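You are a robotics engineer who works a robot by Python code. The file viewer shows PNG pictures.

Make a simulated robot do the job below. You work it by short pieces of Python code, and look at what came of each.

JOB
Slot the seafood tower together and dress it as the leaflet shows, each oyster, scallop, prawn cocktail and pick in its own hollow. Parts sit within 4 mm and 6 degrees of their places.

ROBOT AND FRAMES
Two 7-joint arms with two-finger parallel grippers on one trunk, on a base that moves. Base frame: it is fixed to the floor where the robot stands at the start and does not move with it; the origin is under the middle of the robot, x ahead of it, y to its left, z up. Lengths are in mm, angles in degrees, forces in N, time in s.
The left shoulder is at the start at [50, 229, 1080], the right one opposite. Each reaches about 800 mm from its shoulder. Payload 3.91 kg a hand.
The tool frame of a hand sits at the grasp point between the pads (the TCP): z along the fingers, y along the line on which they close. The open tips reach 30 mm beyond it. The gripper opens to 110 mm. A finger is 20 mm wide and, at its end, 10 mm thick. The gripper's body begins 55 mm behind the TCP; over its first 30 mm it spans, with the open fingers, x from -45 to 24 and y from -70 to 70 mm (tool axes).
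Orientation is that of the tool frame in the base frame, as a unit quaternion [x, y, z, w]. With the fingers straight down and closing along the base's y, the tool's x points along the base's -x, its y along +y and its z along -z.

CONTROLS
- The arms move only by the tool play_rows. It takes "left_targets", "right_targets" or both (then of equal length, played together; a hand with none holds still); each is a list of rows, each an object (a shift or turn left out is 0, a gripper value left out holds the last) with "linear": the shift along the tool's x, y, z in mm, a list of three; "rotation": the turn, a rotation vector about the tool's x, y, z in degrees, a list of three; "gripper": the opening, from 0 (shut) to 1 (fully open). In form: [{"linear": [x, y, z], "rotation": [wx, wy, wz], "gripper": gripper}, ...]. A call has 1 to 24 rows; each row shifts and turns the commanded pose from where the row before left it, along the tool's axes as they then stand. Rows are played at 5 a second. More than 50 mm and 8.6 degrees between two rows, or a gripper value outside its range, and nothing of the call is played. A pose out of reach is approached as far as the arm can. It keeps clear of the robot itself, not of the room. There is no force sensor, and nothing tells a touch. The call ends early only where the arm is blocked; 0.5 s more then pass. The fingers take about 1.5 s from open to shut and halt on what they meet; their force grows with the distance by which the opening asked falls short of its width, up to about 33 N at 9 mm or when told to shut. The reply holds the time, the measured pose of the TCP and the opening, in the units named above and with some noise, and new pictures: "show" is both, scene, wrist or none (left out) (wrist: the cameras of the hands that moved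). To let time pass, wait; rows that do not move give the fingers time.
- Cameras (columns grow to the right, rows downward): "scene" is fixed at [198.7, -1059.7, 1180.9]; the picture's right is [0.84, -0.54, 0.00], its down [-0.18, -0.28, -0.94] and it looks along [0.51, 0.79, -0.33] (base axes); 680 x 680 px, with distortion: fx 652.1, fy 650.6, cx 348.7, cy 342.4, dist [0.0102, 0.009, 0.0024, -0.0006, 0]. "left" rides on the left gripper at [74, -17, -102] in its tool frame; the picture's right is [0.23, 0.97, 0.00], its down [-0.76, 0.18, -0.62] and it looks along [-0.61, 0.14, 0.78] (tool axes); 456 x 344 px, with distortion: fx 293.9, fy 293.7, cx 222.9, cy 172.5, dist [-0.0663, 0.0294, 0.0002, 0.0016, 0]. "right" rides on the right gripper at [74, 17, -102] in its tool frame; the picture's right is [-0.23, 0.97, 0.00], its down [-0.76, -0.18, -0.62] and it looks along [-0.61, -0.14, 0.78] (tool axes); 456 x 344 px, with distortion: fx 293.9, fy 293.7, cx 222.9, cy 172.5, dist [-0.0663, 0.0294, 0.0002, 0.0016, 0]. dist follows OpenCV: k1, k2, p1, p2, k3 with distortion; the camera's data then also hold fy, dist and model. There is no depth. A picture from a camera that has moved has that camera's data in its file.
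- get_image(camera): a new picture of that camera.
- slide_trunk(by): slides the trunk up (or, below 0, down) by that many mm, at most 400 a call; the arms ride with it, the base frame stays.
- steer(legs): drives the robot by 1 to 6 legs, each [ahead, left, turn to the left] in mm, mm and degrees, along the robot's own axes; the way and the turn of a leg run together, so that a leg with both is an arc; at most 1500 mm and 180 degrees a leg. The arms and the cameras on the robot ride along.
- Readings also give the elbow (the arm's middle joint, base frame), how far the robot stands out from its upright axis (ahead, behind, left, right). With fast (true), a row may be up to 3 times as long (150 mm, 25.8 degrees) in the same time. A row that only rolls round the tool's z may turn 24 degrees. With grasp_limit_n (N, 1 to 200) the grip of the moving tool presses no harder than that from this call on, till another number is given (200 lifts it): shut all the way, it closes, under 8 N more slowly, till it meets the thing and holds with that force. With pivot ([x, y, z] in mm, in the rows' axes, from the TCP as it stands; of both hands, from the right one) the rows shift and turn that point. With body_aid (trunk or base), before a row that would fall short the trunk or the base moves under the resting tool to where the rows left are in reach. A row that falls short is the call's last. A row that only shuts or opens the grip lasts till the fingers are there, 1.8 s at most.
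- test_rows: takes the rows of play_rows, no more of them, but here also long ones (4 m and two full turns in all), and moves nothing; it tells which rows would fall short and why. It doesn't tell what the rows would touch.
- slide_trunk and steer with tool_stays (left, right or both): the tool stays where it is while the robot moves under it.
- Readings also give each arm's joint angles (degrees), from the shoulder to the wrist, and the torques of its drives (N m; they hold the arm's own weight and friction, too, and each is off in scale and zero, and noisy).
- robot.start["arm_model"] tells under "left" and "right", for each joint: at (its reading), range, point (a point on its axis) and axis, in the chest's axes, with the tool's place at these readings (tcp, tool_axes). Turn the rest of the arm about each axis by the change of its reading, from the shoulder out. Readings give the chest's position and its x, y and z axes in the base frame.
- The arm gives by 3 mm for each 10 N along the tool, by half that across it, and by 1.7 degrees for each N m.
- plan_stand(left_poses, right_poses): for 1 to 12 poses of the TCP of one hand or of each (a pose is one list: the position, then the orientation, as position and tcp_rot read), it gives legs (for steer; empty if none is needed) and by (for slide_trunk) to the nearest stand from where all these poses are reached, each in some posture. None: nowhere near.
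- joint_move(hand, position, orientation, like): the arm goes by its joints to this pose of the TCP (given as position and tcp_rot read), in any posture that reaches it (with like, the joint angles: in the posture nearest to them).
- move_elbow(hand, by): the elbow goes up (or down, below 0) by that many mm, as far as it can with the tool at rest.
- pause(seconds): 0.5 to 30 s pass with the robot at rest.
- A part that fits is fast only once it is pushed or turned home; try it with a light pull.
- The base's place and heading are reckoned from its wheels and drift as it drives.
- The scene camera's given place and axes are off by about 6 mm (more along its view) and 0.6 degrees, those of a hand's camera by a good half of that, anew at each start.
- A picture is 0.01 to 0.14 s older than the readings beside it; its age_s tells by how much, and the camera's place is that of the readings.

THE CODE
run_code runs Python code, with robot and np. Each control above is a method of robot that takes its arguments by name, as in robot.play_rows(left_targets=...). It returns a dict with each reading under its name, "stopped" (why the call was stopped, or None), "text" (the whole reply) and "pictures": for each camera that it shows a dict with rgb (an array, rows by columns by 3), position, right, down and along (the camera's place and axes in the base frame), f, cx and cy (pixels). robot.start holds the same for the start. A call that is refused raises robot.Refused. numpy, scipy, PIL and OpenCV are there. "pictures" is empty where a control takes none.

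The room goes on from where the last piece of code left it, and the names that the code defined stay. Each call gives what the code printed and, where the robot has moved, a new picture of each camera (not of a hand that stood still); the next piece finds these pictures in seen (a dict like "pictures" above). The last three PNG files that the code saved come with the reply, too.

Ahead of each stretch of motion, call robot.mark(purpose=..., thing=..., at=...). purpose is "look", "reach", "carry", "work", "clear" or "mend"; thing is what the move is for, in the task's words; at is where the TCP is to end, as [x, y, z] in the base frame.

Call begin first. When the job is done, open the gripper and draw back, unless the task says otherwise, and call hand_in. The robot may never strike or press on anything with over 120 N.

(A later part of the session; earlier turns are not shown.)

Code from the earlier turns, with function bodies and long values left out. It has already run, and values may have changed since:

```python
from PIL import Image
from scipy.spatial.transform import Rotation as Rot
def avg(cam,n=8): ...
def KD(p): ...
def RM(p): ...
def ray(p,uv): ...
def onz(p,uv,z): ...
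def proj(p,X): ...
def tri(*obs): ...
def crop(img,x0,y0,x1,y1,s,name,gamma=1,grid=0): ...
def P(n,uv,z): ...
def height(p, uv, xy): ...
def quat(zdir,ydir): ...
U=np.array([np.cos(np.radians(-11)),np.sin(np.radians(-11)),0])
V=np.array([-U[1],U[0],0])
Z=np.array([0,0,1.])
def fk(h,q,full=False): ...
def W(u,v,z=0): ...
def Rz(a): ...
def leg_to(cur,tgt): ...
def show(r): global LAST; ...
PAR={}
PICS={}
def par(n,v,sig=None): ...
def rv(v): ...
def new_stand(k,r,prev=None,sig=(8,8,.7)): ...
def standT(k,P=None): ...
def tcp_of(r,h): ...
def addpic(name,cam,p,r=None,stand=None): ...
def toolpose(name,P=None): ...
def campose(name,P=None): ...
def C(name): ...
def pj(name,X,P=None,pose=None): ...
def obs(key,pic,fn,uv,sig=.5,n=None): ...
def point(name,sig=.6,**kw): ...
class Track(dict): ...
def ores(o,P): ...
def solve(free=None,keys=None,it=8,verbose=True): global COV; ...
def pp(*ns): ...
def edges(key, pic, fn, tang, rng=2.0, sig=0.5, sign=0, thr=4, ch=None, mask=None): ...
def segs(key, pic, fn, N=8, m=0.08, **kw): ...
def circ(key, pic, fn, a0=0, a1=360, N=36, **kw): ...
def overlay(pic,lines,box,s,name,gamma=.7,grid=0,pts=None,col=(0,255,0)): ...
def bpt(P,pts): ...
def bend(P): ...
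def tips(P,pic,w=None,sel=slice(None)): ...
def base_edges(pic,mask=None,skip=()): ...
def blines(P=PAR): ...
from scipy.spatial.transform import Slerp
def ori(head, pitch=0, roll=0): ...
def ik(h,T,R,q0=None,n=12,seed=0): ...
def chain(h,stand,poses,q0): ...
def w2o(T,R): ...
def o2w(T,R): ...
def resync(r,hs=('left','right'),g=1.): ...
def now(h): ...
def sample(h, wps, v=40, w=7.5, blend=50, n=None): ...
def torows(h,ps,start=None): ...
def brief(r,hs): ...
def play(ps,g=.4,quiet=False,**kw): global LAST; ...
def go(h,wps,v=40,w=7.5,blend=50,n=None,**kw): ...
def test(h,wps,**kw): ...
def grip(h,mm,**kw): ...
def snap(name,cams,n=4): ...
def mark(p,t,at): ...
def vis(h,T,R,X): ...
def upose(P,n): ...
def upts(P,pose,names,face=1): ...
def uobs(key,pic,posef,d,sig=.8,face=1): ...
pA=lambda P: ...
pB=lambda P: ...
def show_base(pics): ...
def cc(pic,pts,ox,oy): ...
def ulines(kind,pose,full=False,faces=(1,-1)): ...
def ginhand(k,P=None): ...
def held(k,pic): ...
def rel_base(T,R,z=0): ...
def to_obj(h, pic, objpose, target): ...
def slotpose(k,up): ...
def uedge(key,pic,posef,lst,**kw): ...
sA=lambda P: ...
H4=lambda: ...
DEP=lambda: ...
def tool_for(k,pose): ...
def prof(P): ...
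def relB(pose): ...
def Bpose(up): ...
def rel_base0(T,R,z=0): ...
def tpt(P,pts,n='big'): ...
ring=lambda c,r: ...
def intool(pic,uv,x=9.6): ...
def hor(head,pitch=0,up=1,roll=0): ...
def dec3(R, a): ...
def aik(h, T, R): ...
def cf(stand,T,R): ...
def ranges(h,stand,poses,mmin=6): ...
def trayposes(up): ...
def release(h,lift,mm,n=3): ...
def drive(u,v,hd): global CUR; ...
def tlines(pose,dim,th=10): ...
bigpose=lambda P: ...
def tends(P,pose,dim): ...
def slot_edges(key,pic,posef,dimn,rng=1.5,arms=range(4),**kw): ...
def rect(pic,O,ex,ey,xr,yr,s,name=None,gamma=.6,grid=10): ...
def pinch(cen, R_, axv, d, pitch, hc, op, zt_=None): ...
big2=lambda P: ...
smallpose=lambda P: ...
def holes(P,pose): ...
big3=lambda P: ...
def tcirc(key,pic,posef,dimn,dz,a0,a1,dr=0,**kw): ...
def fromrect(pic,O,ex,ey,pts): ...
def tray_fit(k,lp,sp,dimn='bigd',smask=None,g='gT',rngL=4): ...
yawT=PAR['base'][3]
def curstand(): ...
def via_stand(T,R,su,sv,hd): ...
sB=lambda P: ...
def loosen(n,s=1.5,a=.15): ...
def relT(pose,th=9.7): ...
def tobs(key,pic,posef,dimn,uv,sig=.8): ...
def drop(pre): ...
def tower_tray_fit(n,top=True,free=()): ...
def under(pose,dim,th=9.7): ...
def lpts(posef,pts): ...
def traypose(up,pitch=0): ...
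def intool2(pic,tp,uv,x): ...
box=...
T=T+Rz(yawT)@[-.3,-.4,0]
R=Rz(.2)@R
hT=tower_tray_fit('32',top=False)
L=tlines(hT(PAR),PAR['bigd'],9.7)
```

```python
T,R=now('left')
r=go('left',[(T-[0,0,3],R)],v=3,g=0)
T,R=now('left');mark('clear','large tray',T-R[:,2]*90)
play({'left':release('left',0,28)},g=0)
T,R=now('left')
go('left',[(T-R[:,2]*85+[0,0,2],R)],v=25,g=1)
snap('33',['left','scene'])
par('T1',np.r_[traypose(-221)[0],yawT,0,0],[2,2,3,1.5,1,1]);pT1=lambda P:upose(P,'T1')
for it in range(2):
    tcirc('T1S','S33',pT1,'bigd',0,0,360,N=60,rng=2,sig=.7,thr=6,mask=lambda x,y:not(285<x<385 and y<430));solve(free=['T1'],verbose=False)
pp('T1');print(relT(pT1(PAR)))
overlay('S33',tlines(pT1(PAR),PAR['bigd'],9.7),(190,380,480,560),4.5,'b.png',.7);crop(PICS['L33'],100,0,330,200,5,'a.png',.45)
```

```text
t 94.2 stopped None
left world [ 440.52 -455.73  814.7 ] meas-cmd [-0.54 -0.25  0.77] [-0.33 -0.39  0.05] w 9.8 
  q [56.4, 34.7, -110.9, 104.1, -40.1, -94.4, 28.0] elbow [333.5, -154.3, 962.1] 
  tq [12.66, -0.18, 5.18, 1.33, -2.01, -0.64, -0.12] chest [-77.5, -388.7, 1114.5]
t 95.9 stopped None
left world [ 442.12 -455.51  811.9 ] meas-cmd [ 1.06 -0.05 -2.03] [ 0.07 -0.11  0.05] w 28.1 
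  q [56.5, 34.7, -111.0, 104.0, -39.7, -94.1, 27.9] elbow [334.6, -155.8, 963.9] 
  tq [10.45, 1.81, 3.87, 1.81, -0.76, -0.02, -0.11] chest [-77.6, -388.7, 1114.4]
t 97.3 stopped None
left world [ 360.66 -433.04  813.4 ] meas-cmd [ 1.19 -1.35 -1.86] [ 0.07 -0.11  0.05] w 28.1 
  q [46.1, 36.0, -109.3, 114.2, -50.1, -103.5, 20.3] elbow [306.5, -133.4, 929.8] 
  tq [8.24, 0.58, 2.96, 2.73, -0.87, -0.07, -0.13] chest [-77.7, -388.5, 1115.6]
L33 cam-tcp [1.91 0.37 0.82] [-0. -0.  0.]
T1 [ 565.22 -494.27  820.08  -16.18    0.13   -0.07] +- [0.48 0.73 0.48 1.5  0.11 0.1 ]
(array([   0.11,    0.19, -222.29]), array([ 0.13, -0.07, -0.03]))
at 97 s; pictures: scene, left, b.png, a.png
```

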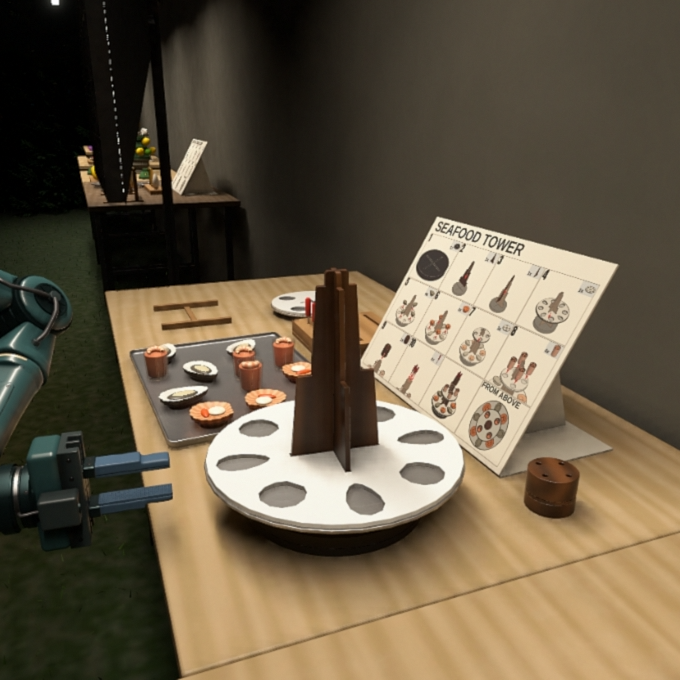

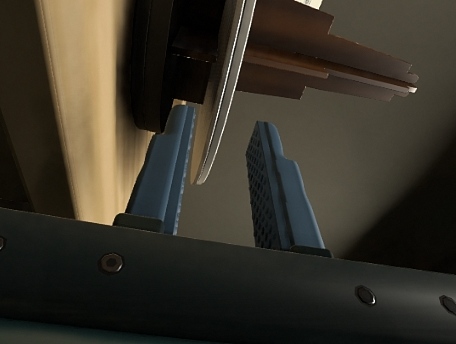

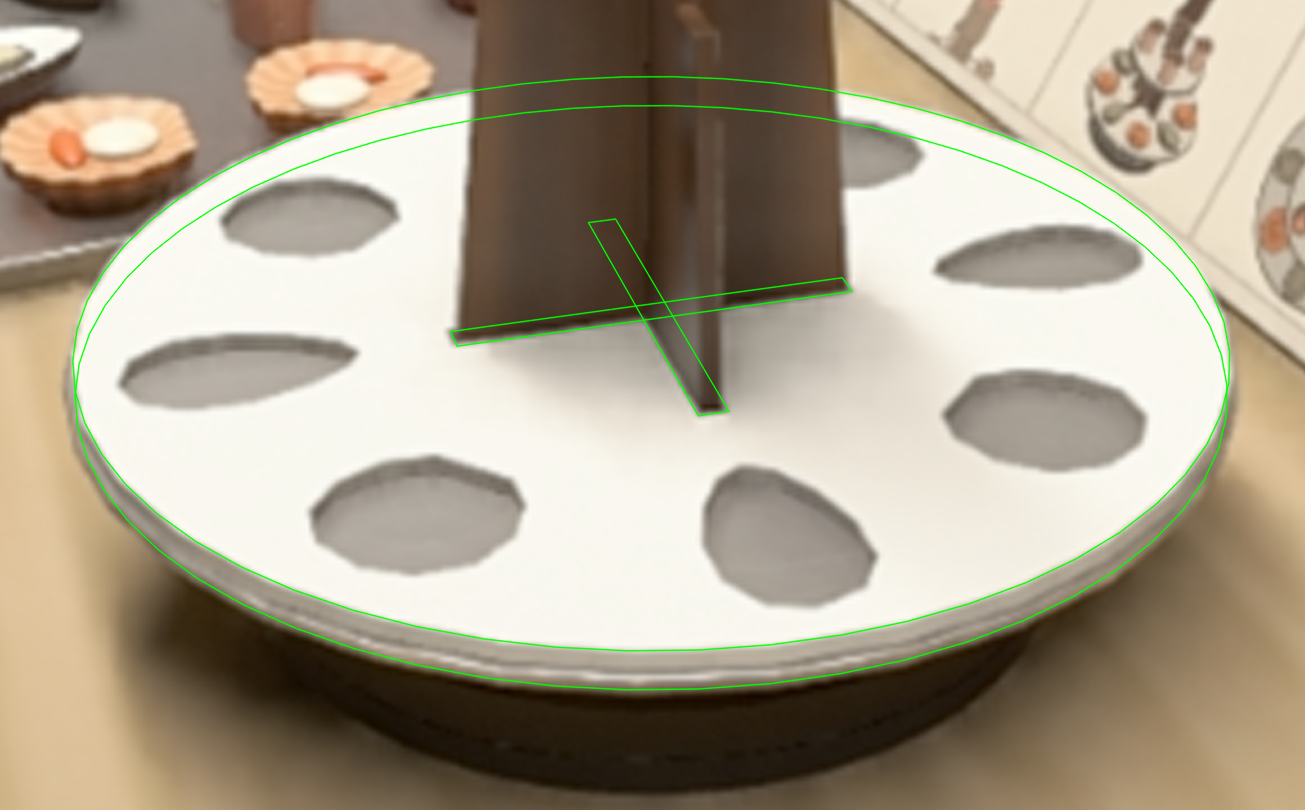

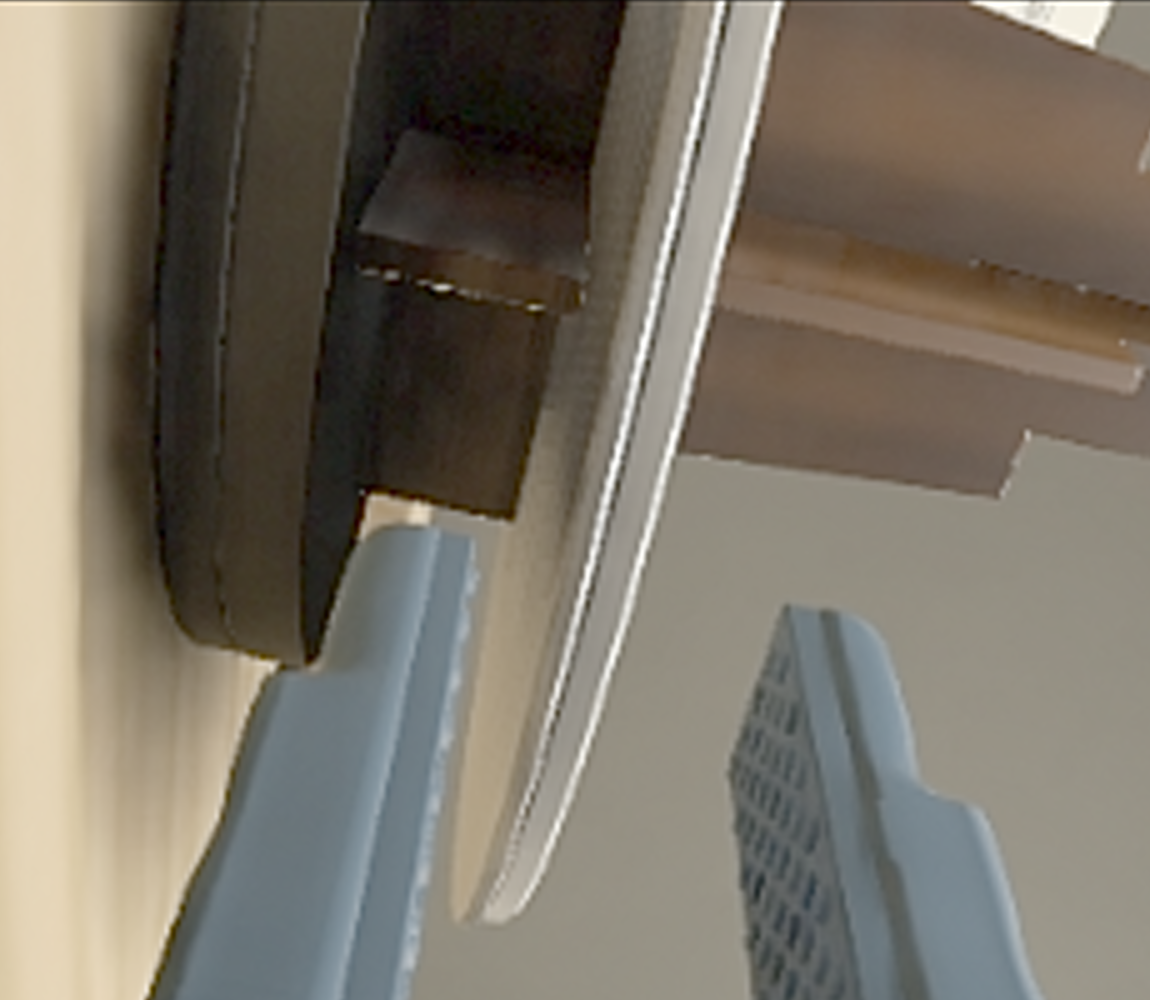

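```python
T,R=pT1(PAR);o1=rect('S33',T,R[:,0],R[:,1],(-150,150),(-150,150),3,gamma=1,grid=20)
T,R=bigpose(PAR);o2=rect('L19',T,R[:,0],R[:,1],(-150,150),(-150,150),3,gamma=1.3,grid=20)
Image.fromarray(np.hstack([o1,o2])).save('a.png')
ims=[rect(p,[0,0,775],[1,0,0],[0,1,0],(440,790),(-310,130),1.7,gamma=1,grid=40) for p in('L0','R0','L18','L4','L11','S0')]
Image.fromarray(np.vstack([np.hstack(ims[:3]),np.hstack(ims[3:])])).save('b.png')
```

```text
at 97 s; pictures: a.png, b.png
```

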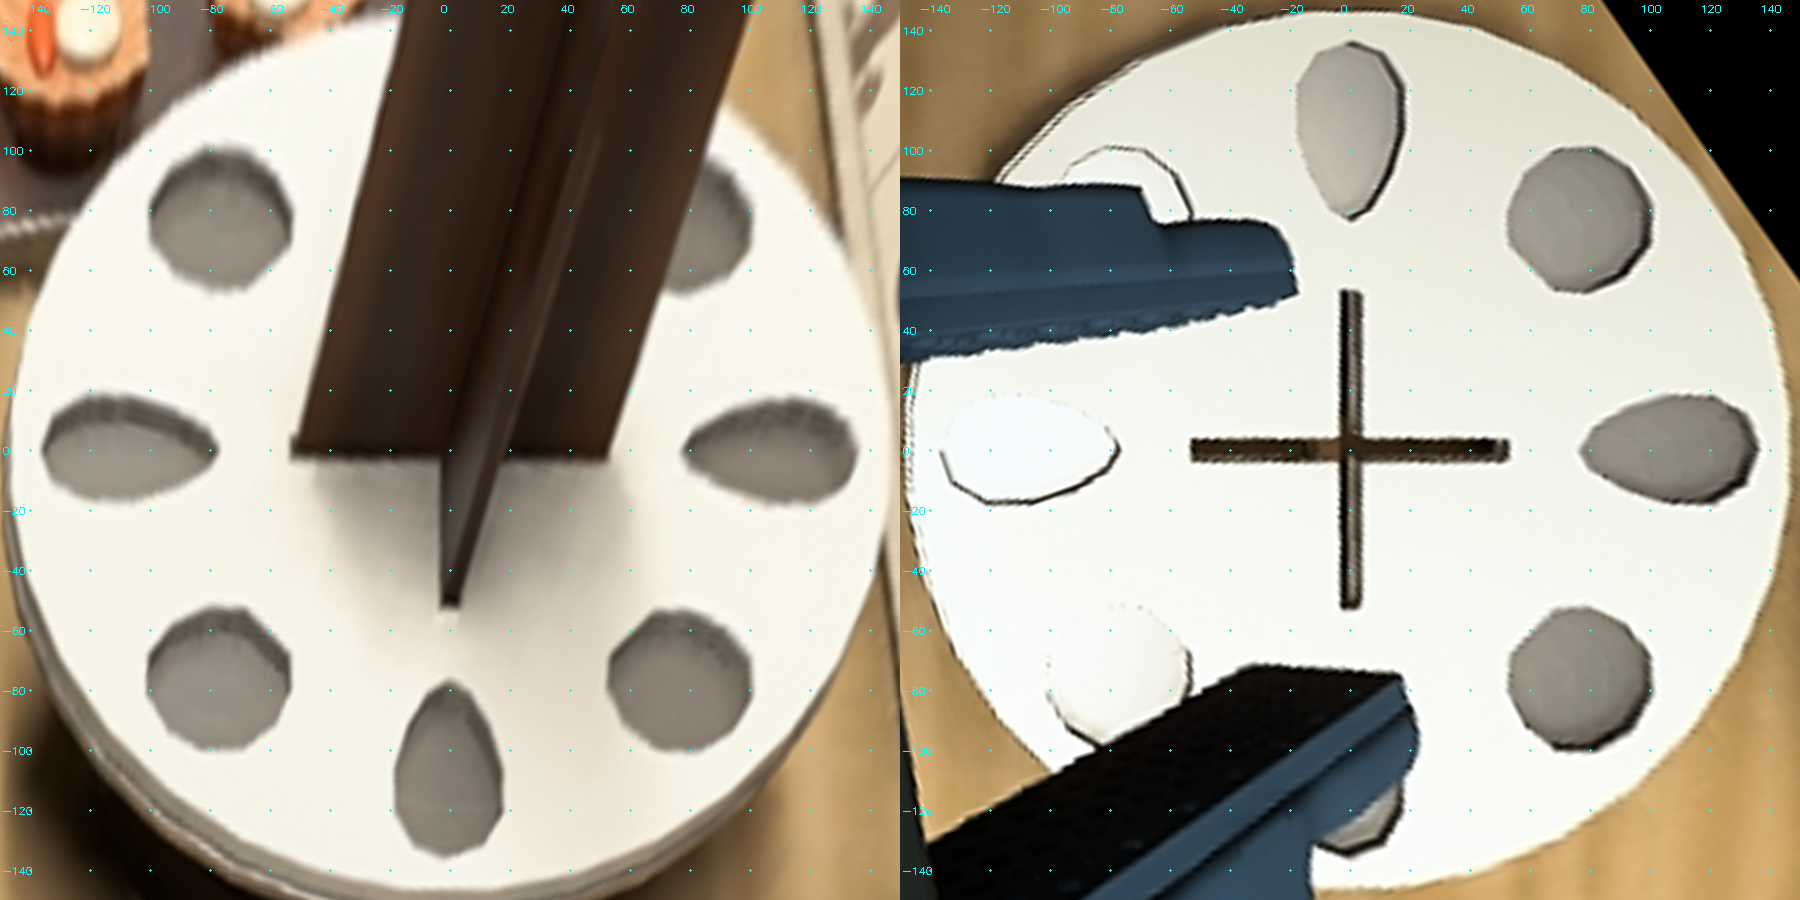

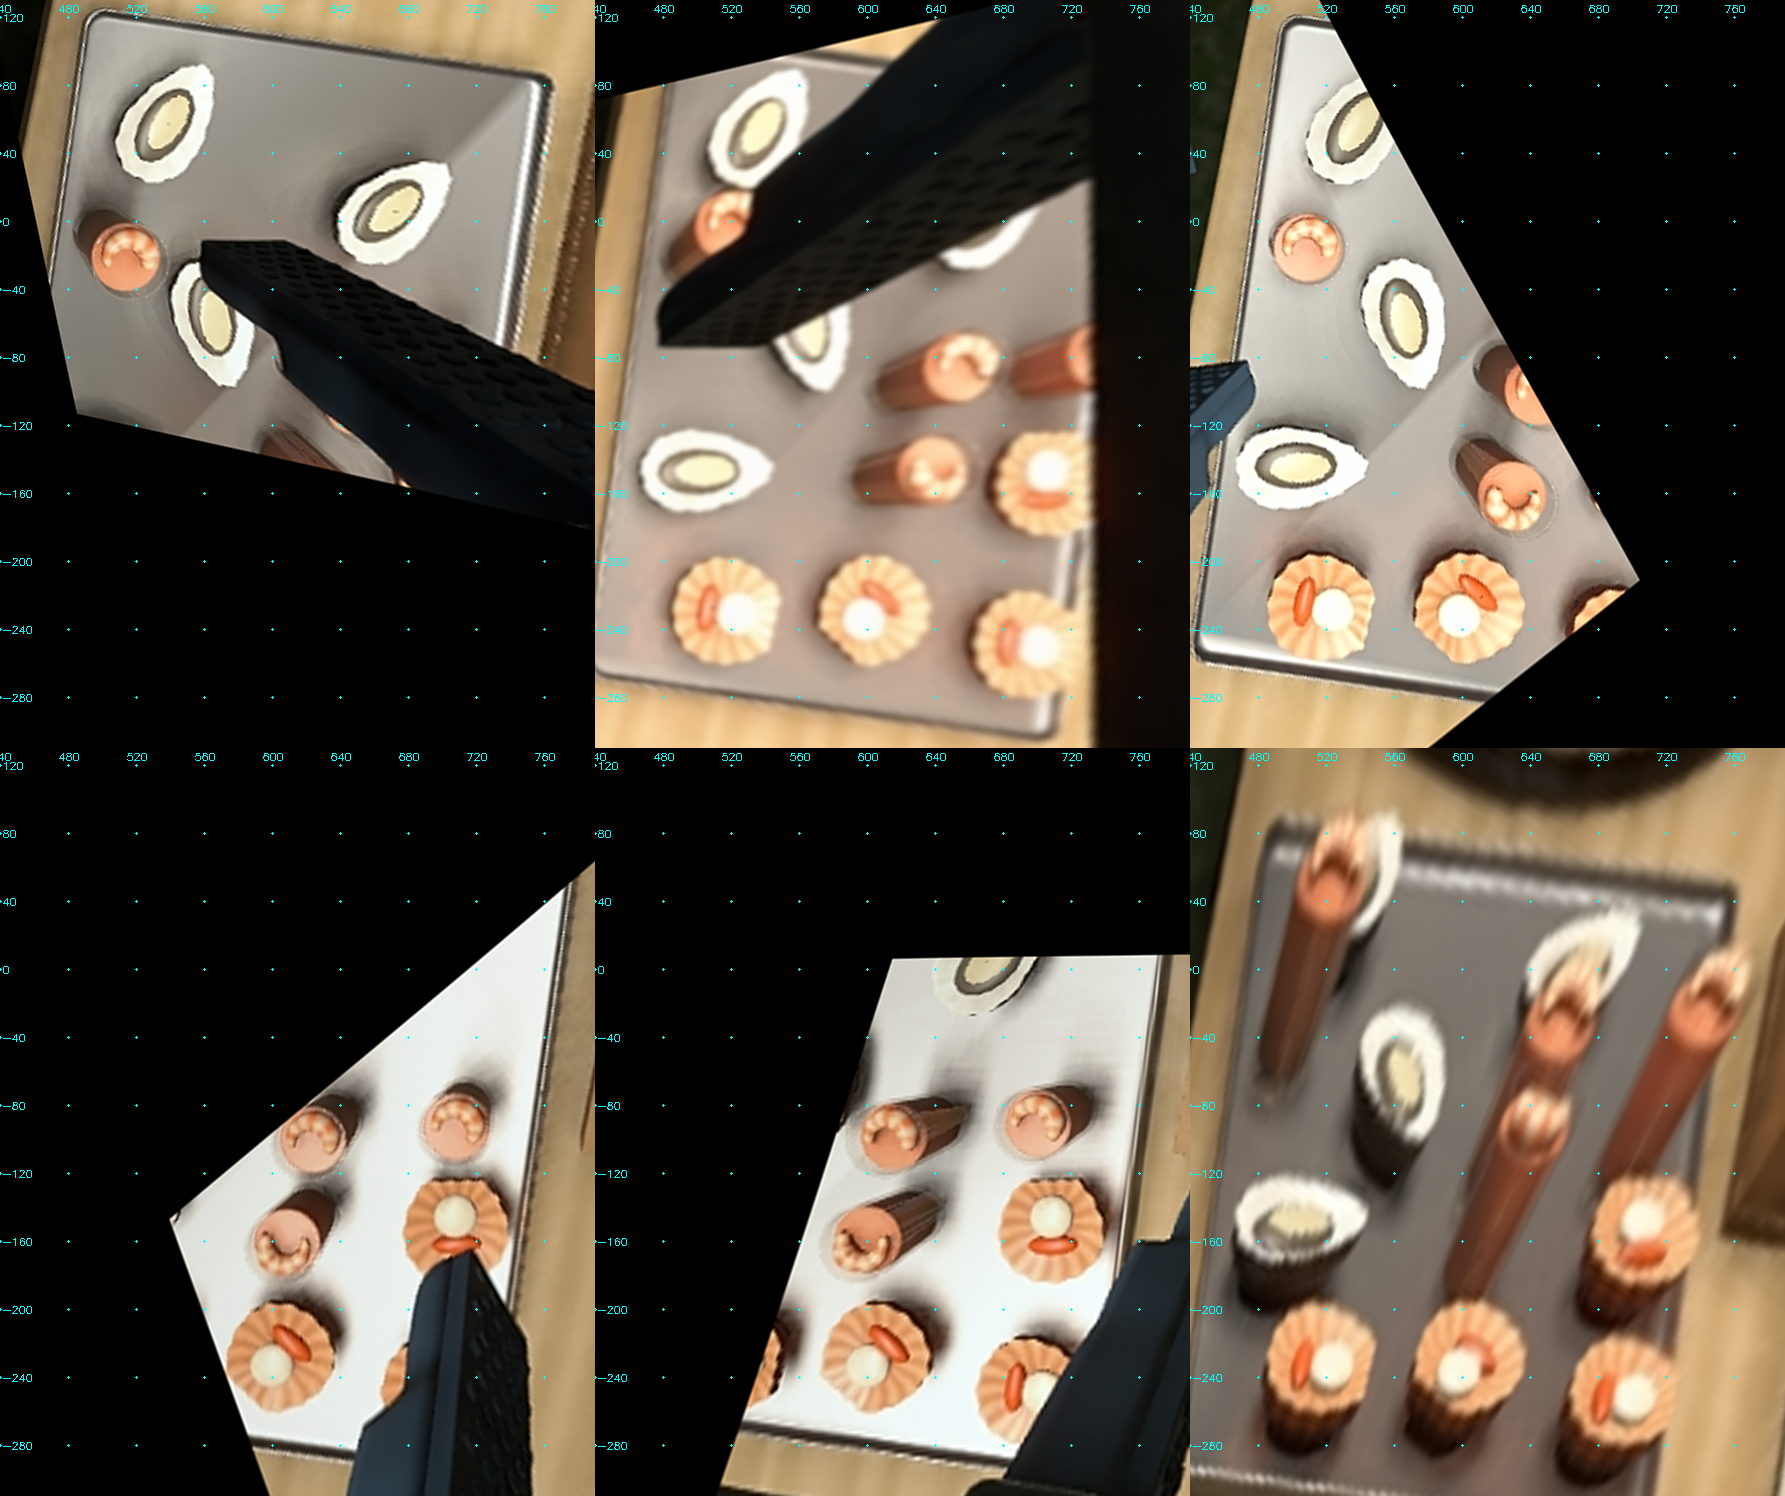

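```python
T,R=bigpose(PAR);T1_,R1t=pT1(PAR)
a=[rect('L19',T,(R@Rz(k))[:,0],(R@Rz(k))[:,1],(68,148),(-36,36),6,gamma=1.3) for k in(90,45)]+[rect('S33',T1_,(R1t@Rz(k))[:,0],(R1t@Rz(k))[:,1],(68,148),(-36,36),6,gamma=1.3) for k in(-135,)]
FOOD={'oy1':(537,57,62),'oy2':(565,-60,-76),'oy3':(506,-144,0),'oy4':(672,5,38),'sc1':(517,-226,-5),'sc2':(604,-228,-128),'sc3':(698,-248,-3),'sc4':(708,-153,90)}
def rf(pic,n,z=775,s=6,**kw):
    x,y,h=FOOD[n][:3];return rect(pic,[x,y,z],Rz(h)[:,0],Rz(h)[:,1],(-42,42),(-36,36),s,gamma=1.2,**kw)[:432,:480]
b=[rf('L18','oy2'),rf('L18','oy3'),rf('L0','oy1')];c=[rf('L4','sc2'),rf('L11','sc4'),rf('L18','sc1')]
Image.fromarray(np.vstack([np.hstack([x[:432,:480] for x in a]),np.hstack(b),np.hstack(c)])).save('a.png')
def sideview(pic,x,y,s=8,zr=(740,825)):
    d=np.array([x,y,0])-np.r_[C(pic)['position'][:2],0];d/=np.linalg.norm(d);return rect(pic,[x,y,0],np.cross(d,Z),Z,(-45,45),zr,s,gamma=.7)
Image.fromarray(np.hstack([sideview('S0',506,-144,5),sideview('S0',517,-226,5),sideview('S0',506,-13,5)])).save('b.png')
```

```text
at 97 s; pictures: a.png, b.png
```

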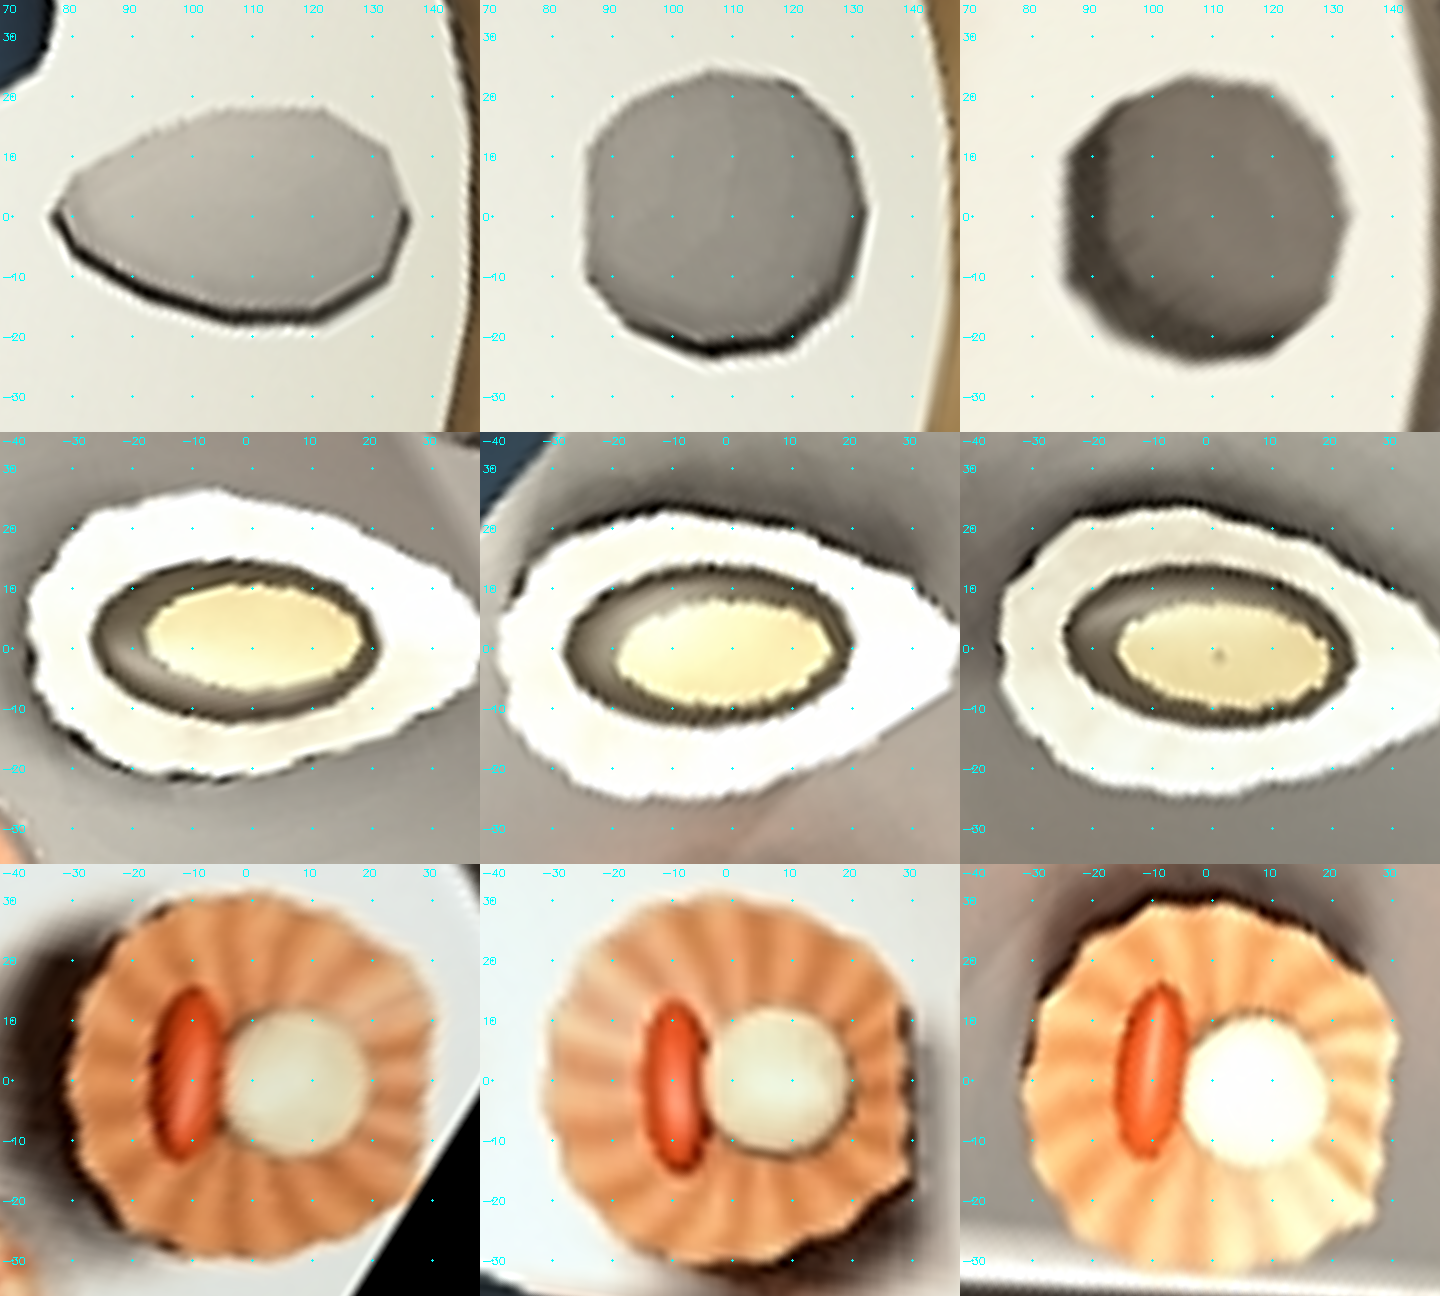

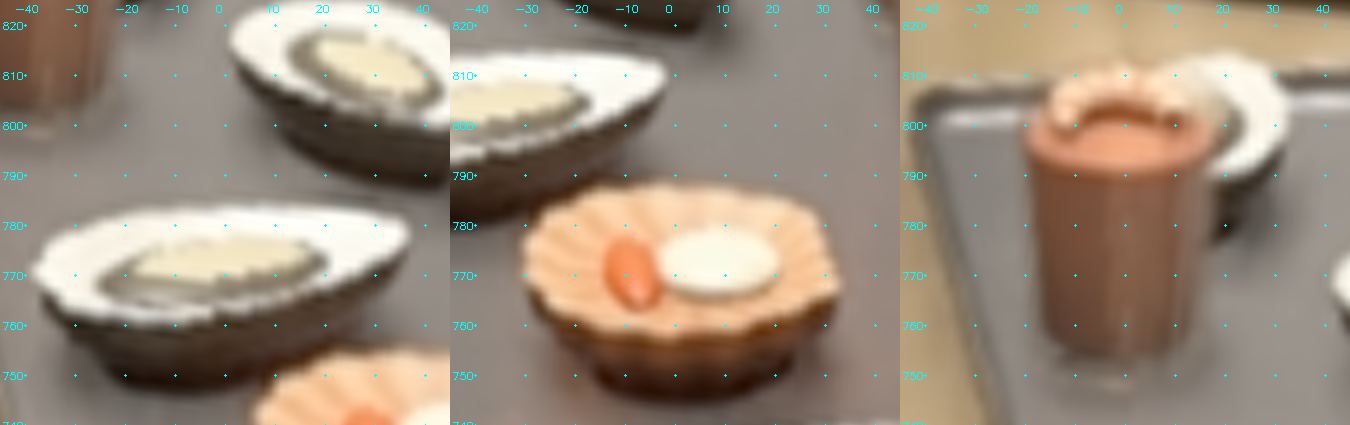

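```python
FOOD.update({'oy1':(538.5,58,59),'oy2':(566,-61,-78),'oy3':(505,-144.5,0),'sc1':(517,-226.5,-12),'sc2':(603.5,-228.5,-131),'sc4':(708,-153.5,91)})
ZF=752.;ZS=773.  # food tray floor, shell rim
def hollow(hd,r):
    T,R=pT1(PAR);h=PAR['T1'][3]+hd;return T-Rz(h)[:,0]*r-[0,0,6],h
s=W(196,-188);ST=(s[0],s[1],-42.7,1250)
ps=[(n,np.array([x,y,ZF+36]),ori(h)) for n,(x,y,h) in FOOD.items()]+[('H%d'%k,hollow(k,112)[0]+[0,0,36],ori(hollow(k,112)[1])) for k in(0,-90,180,90,45,-45,-135,135)]
ranges('left',ST,ps)
x,y,h=FOOD['oy2'];T2,R2=via_stand(np.array([x,y,950-135.]),ori(h),196,-188,-42.7);print(T2@U,T2@V)
T,R=now('left')
test('left',[(T-R[:,2]*40+V*90+[0,0,40],Slerp([0,1],Rot.from_matrix([R,R2]))(.25).as_matrix()),(T2,R2),(T2-[0,0,160],R2)])
```

```text
oy1 [  91  465 -272] b0 sw-10..95 best 29 [-37, 7, 47, 107, 31, -85, 61] | b1 sw35..95 best 20 [-45, 16, 39, 107, -142, 78, -109]
oy2 [ 192  396 -272] b0 sw-10..140 best 33 [-24, 77, -32, 110, 49, -46, 3] | b1 sw40..140 best 21 [-37, 38, 11, 110, -142, 75, 149]
oy3 [ 204  293 -272] b0 sw-5..130 best 26 [-21, 52, -26, 117, 32, -72, 82] | b1 sw50..130 best 21 [30, 69, -91, 117, -143, 55, -71]
oy4 [ 225  516 -272] b0 sw-10..140 best 54 [24, 86, -81, 90, 83, -34, 88] | b1 sw30..140 best 54 [24, 86, -81, 90, -97, 34, -92]
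sc1 [ 268  241 -272] b0 sw-10..125 best 33 [28, 55, -77, 110, 42, -67, 92] | b1 sw40..125 best 31 [56, 54, -112, 110, -133, 56, -75]
sc2 [ 333  298 -272] b0 sw-10..130 best 45 [27, 56, -64, 99, 52, -67, -46] | b1 sw35..130 best 36 [27, 56, -64, 99, -128, 67, 134]
sc3 [ 416  348 -272] b0 sw-10..135 best 57 [53, 53, -89, 79, 72, -58, 71] | b1 sw30..135 best 55 [53, 53, -89, 79, -108, 58, -109]
sc4 [ 359  424 -272] b0 sw-10..135 best 34 [3, 44, -12, 84, 45, -80, 138] | b1 sw30..135 best 58 [48, 66, -88, 84, -105, 51, -24]
H0 [ 385   27 -210] b0 sw-10..130 best 38 [62, 15, -95, 87, 63, -77, 103] | b1 sw25..130 best 38 [62, 15, -95, 87, -117, 77, -77]
H-90 [ 435  177 -210] b0 sw-10..130 best 46 [69, 36, -101, 88, 72, -67, -6] | b1 sw25..70 best 17 [32, 25, -44, 88, -141, 96, 154]
H180 [ 585  127 -210] b0 sw-10..135 best 29 [68, 7, -89, 34, 79, -71, -124] | b1 sw25..135 best 29 [68, 7, -89, 34, -101, 71, 56]
H90 [ 535  -23 -210] b0 sw20..135 best 13 [61, -10, -72, 33, 56, -78, 159] | b1 sw25..135 best 13 [67, -9, -91, 33, -106, 73, -19]
H45 [ 450  -29 -210] b0 sw5..135 best 24 [62, 1, -90, 63, 65, -78, 136] | b1 sw25..135 best 24 [62, 1, -90, 63, -115, 78, -44]
H-45 [ 379  113 -210] b0 sw-10..130 best 44 [66, 30, -101, 96, 65, -70, 55] | b1 sw30..130 best 44 [66, 30, -101, 96, -115, 70, -125]
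H-135 [ 521  183 -210] b0 sw-10..135 best 47 [70, 26, -98, 64, 80, -67, -67] | b1 sw25..135 best 47 [70, 26, -98, 64, -100, 67, 113]
H135 [ 591   42 -210] 
287.0079032809334 -62.78158918267958
19 rows: left hand would fall short: row 5, 6, 7, 8, 9, 10, 11, 12, 13, 14 (row 5: joint 4 at its end (1 is at the shoulder); short by 11.0 mm and 4.0 degrees; another posture of the arm reaches the last pose; with body_aid the robot looks for a place from which the rows are in reach)
at 97 s; pictures: scene
```

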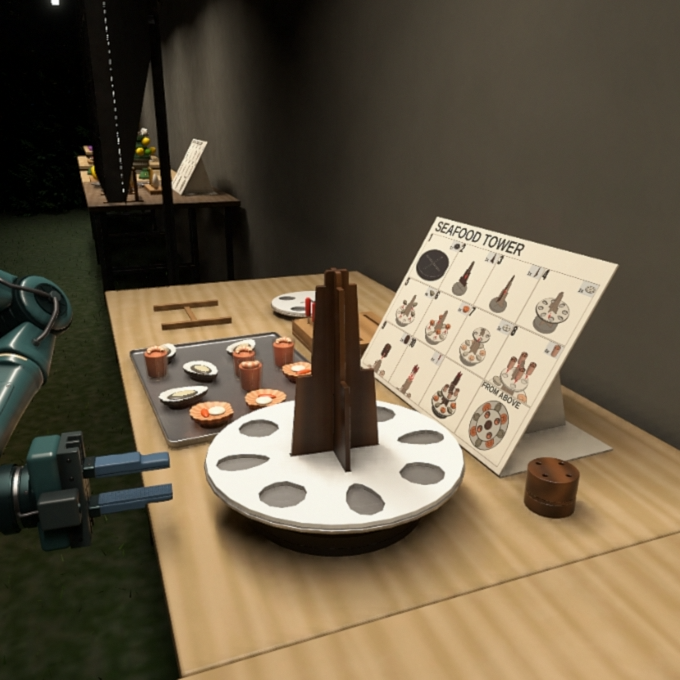

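```python
x,y,h=FOOD['oy2'];mark('reach','oyster',[x,y,ZF+36])
r=robot.slide_trunk(by=155);show(r);resync(r)
T2,R2=via_stand(np.array([x,y,905.]),ori(h),193,-188,-42.7)
T,R=now('left');t,h0=curstand();sl=Slerp([0,1],Rot.from_matrix([R,R2]))
def fromwrist(w,Rr): return t+Rz(h0)@np.array(w,float)+Rr[:,2]*190
wps=[(fromwrist((255,215,-260),sl(.35).as_matrix()),sl(.35).as_matrix(),.4),(fromwrist((240,330,-210),sl(.75).as_matrix()),sl(.75).as_matrix(),.55),(T2,R2,.6)]
print([(round(w[0]@U),round(w[0]@V),round(w[0][2])) for w in wps])
tx=test('left',wps+[(T2-[0,0,120],R2)])
```

```text
stopped None
time 99.6
left_position [355.2, -433.9, 967.9]
left_tcp_rot [0.564, 0.42, 0.423, 0.571]
left_gripper_width 28.1
left_joint angles [46.1, 35.9, -109.4, 114.1, -50.2, -103.5, 20.4]
left_joint torques [7.62, 1.07, 2.61, 2.48, -0.78, 0.12, -0.05]
left_elbow [307.4, -134.1, 1084.7]
right_position [148.8, -739.1, 1259.0]
right_tcp_rot [0.225, 0.974, 0.0, 0.001]
right_gripper_width 109.9
right_joint angles [100.9, 52.4, -66.6, 116.6, -68.2, 114.8, -109.6]
right_joint torques [11.82, -2.17, 5.71, -0.45, -0.11, -0.08, -0.09]
right_elbow [-55.3, -912.1, 1314.9]
trunk travel left (down, up) [-490.0, 13.0]
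robot x, y, heading [-76.5, -387.3, -25.9]
stands out [440.0, 295.0, 462.0, 532.0]
chest position [-78.2, -388.3, 1270.0]
[(467, -240, 914), (390, -122, 885), (289, -62, 905)]
18 rows: every row is in reach
at 100 s; pictures: scene, right, left
```

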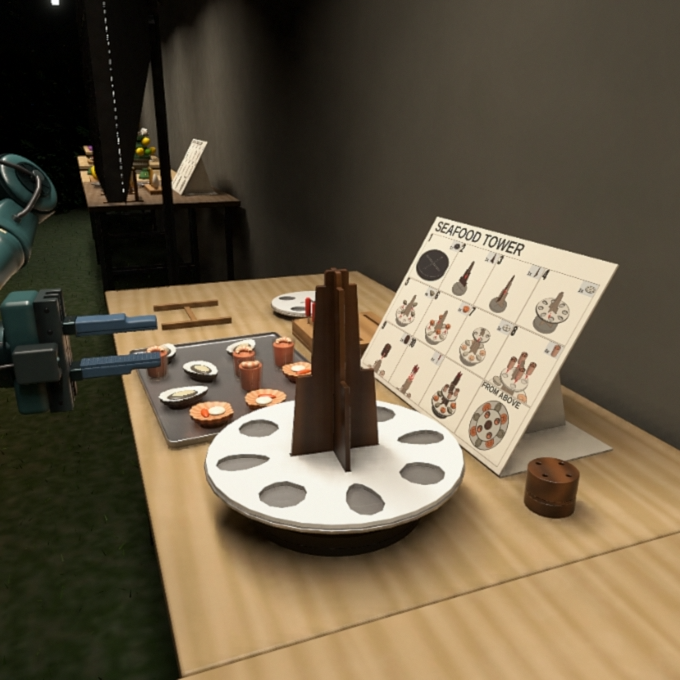

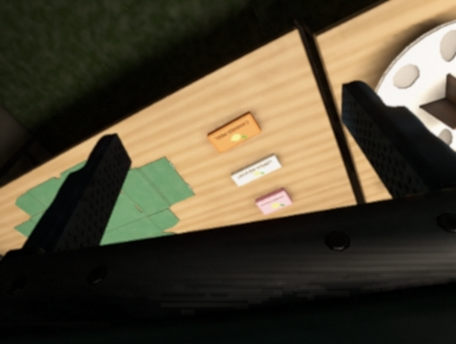

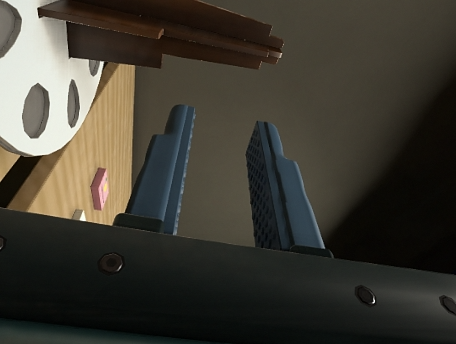

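```python
go('left',wps,v=40,blend=80,g=1)
drive(190,-188,-42.7)
snap('34',['left','scene','right'])
OY=np.array([(-38.5,0),(-37,8),(-33,15.5),(-26,21.3),(-15,23.7),(-6,24.2),(4,22.8),(15,19.3),(24,14.3),(32,9.3),(37,4),(38.5,0)])
SC=np.array([(-30.7,0),(-28.7,11),(-22,21.7),(-12,28.7),(0,31),(12,28.5),(22,22.8),(29.7,15),(30.5,0)])
def closed(h): return np.vstack([h,(h[::-1]*[1,-1])[1:]])
OUTL={'oy':closed(OY),'sc':closed(SC)}
HO=closed(np.array([(77,0),(81,6.7),(92,13),(106.7,17.8),(121.5,18),(132,11),(136.3,0)]));HS=closed(np.array([(85.7,0),(85.7,10.7),(94,19.5),(107,24),(119.5,22),(129,13),(132.7,0)]))
z3=lambda a,z=0:np.c_[a,np.full(len(a),z)]
HOLL=[z3(HO if k%90==0 else HS)@Rz(k).T for k in range(0,360,45)]
def flines(n):
    x,y,h=FOOD[n][:3];return z3(OUTL[n[:2]])@Rz(h).T+[x,y,ZS]
def t1lines(): T,R=pT1(PAR);return [h@R.T+T for h in HOLL]+[ring([0,0,0],146.75)@R.T+T]
overlay('L34',[flines(n) for n in FOOD]+t1lines(),(0,0,456,260),3,'a.png',1,grid=20);overlay('R34',t1lines(),(260,0,456,200),5,'b.png',1,grid=20)
```

```text
t 103.1 stopped None
left world [ 270.98 -117.43  905.7 ] meas-cmd [-1.28 -1.56  0.7 ] [-0.35  0.08 -0.09] w 65.2 
  q [44.0, 101.2, -94.1, 132.6, 57.8, -49.3, 7.9] elbow [177.6, 85.7, 1303.7] 
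  tq [2.25, 6.5, 2.65, 0.99, 0.18, 0.31, -0.15] chest [-78.9, -388.2, 1272.3]
stopped None
time 106.2
left_position [563.1, -67.5, 906.7]
left_tcp_rot [0.636, 0.772, -0.001, 0.0]
left_gripper_width 65.2
left_joint angles [44.0, 101.1, -94.0, 132.6, 57.8, -49.4, 7.9]
left_joint torques [2.39, 7.18, 2.49, 1.75, 0.01, 0.33, -0.12]
left_elbow [534.2, 151.3, 1300.2]
right_position [257.3, -623.8, 1259.1]
right_tcp_rot [0.372, 0.928, -0.001, 0.0]
right_gripper_width 109.9
right_joint angles [100.7, 52.5, -66.7, 116.7, -68.3, 114.7, -109.6]
right_joint torques [11.81, -2.44, 6.05, -0.59, 0.0, -0.02, -0.07]
right_elbow [9.4, -724.0, 1316.8]
trunk travel left (down, up) [-491.0, 12.0]
robot x, y, heading [146.4, -220.1, -43.7]
stands out [401.0, 295.0, 598.0, 532.0]
chest position [148.6, -220.2, 1271.0]
L34 cam-tcp [-0.49  0.23 -0.47] [-0.01 -0.1   0.06]
R34 cam-tcp [ 0.81 -1.04  1.31] [-0.15  0.06 -0.04]
at 106 s; pictures: scene, right, left, a.png, b.png
```

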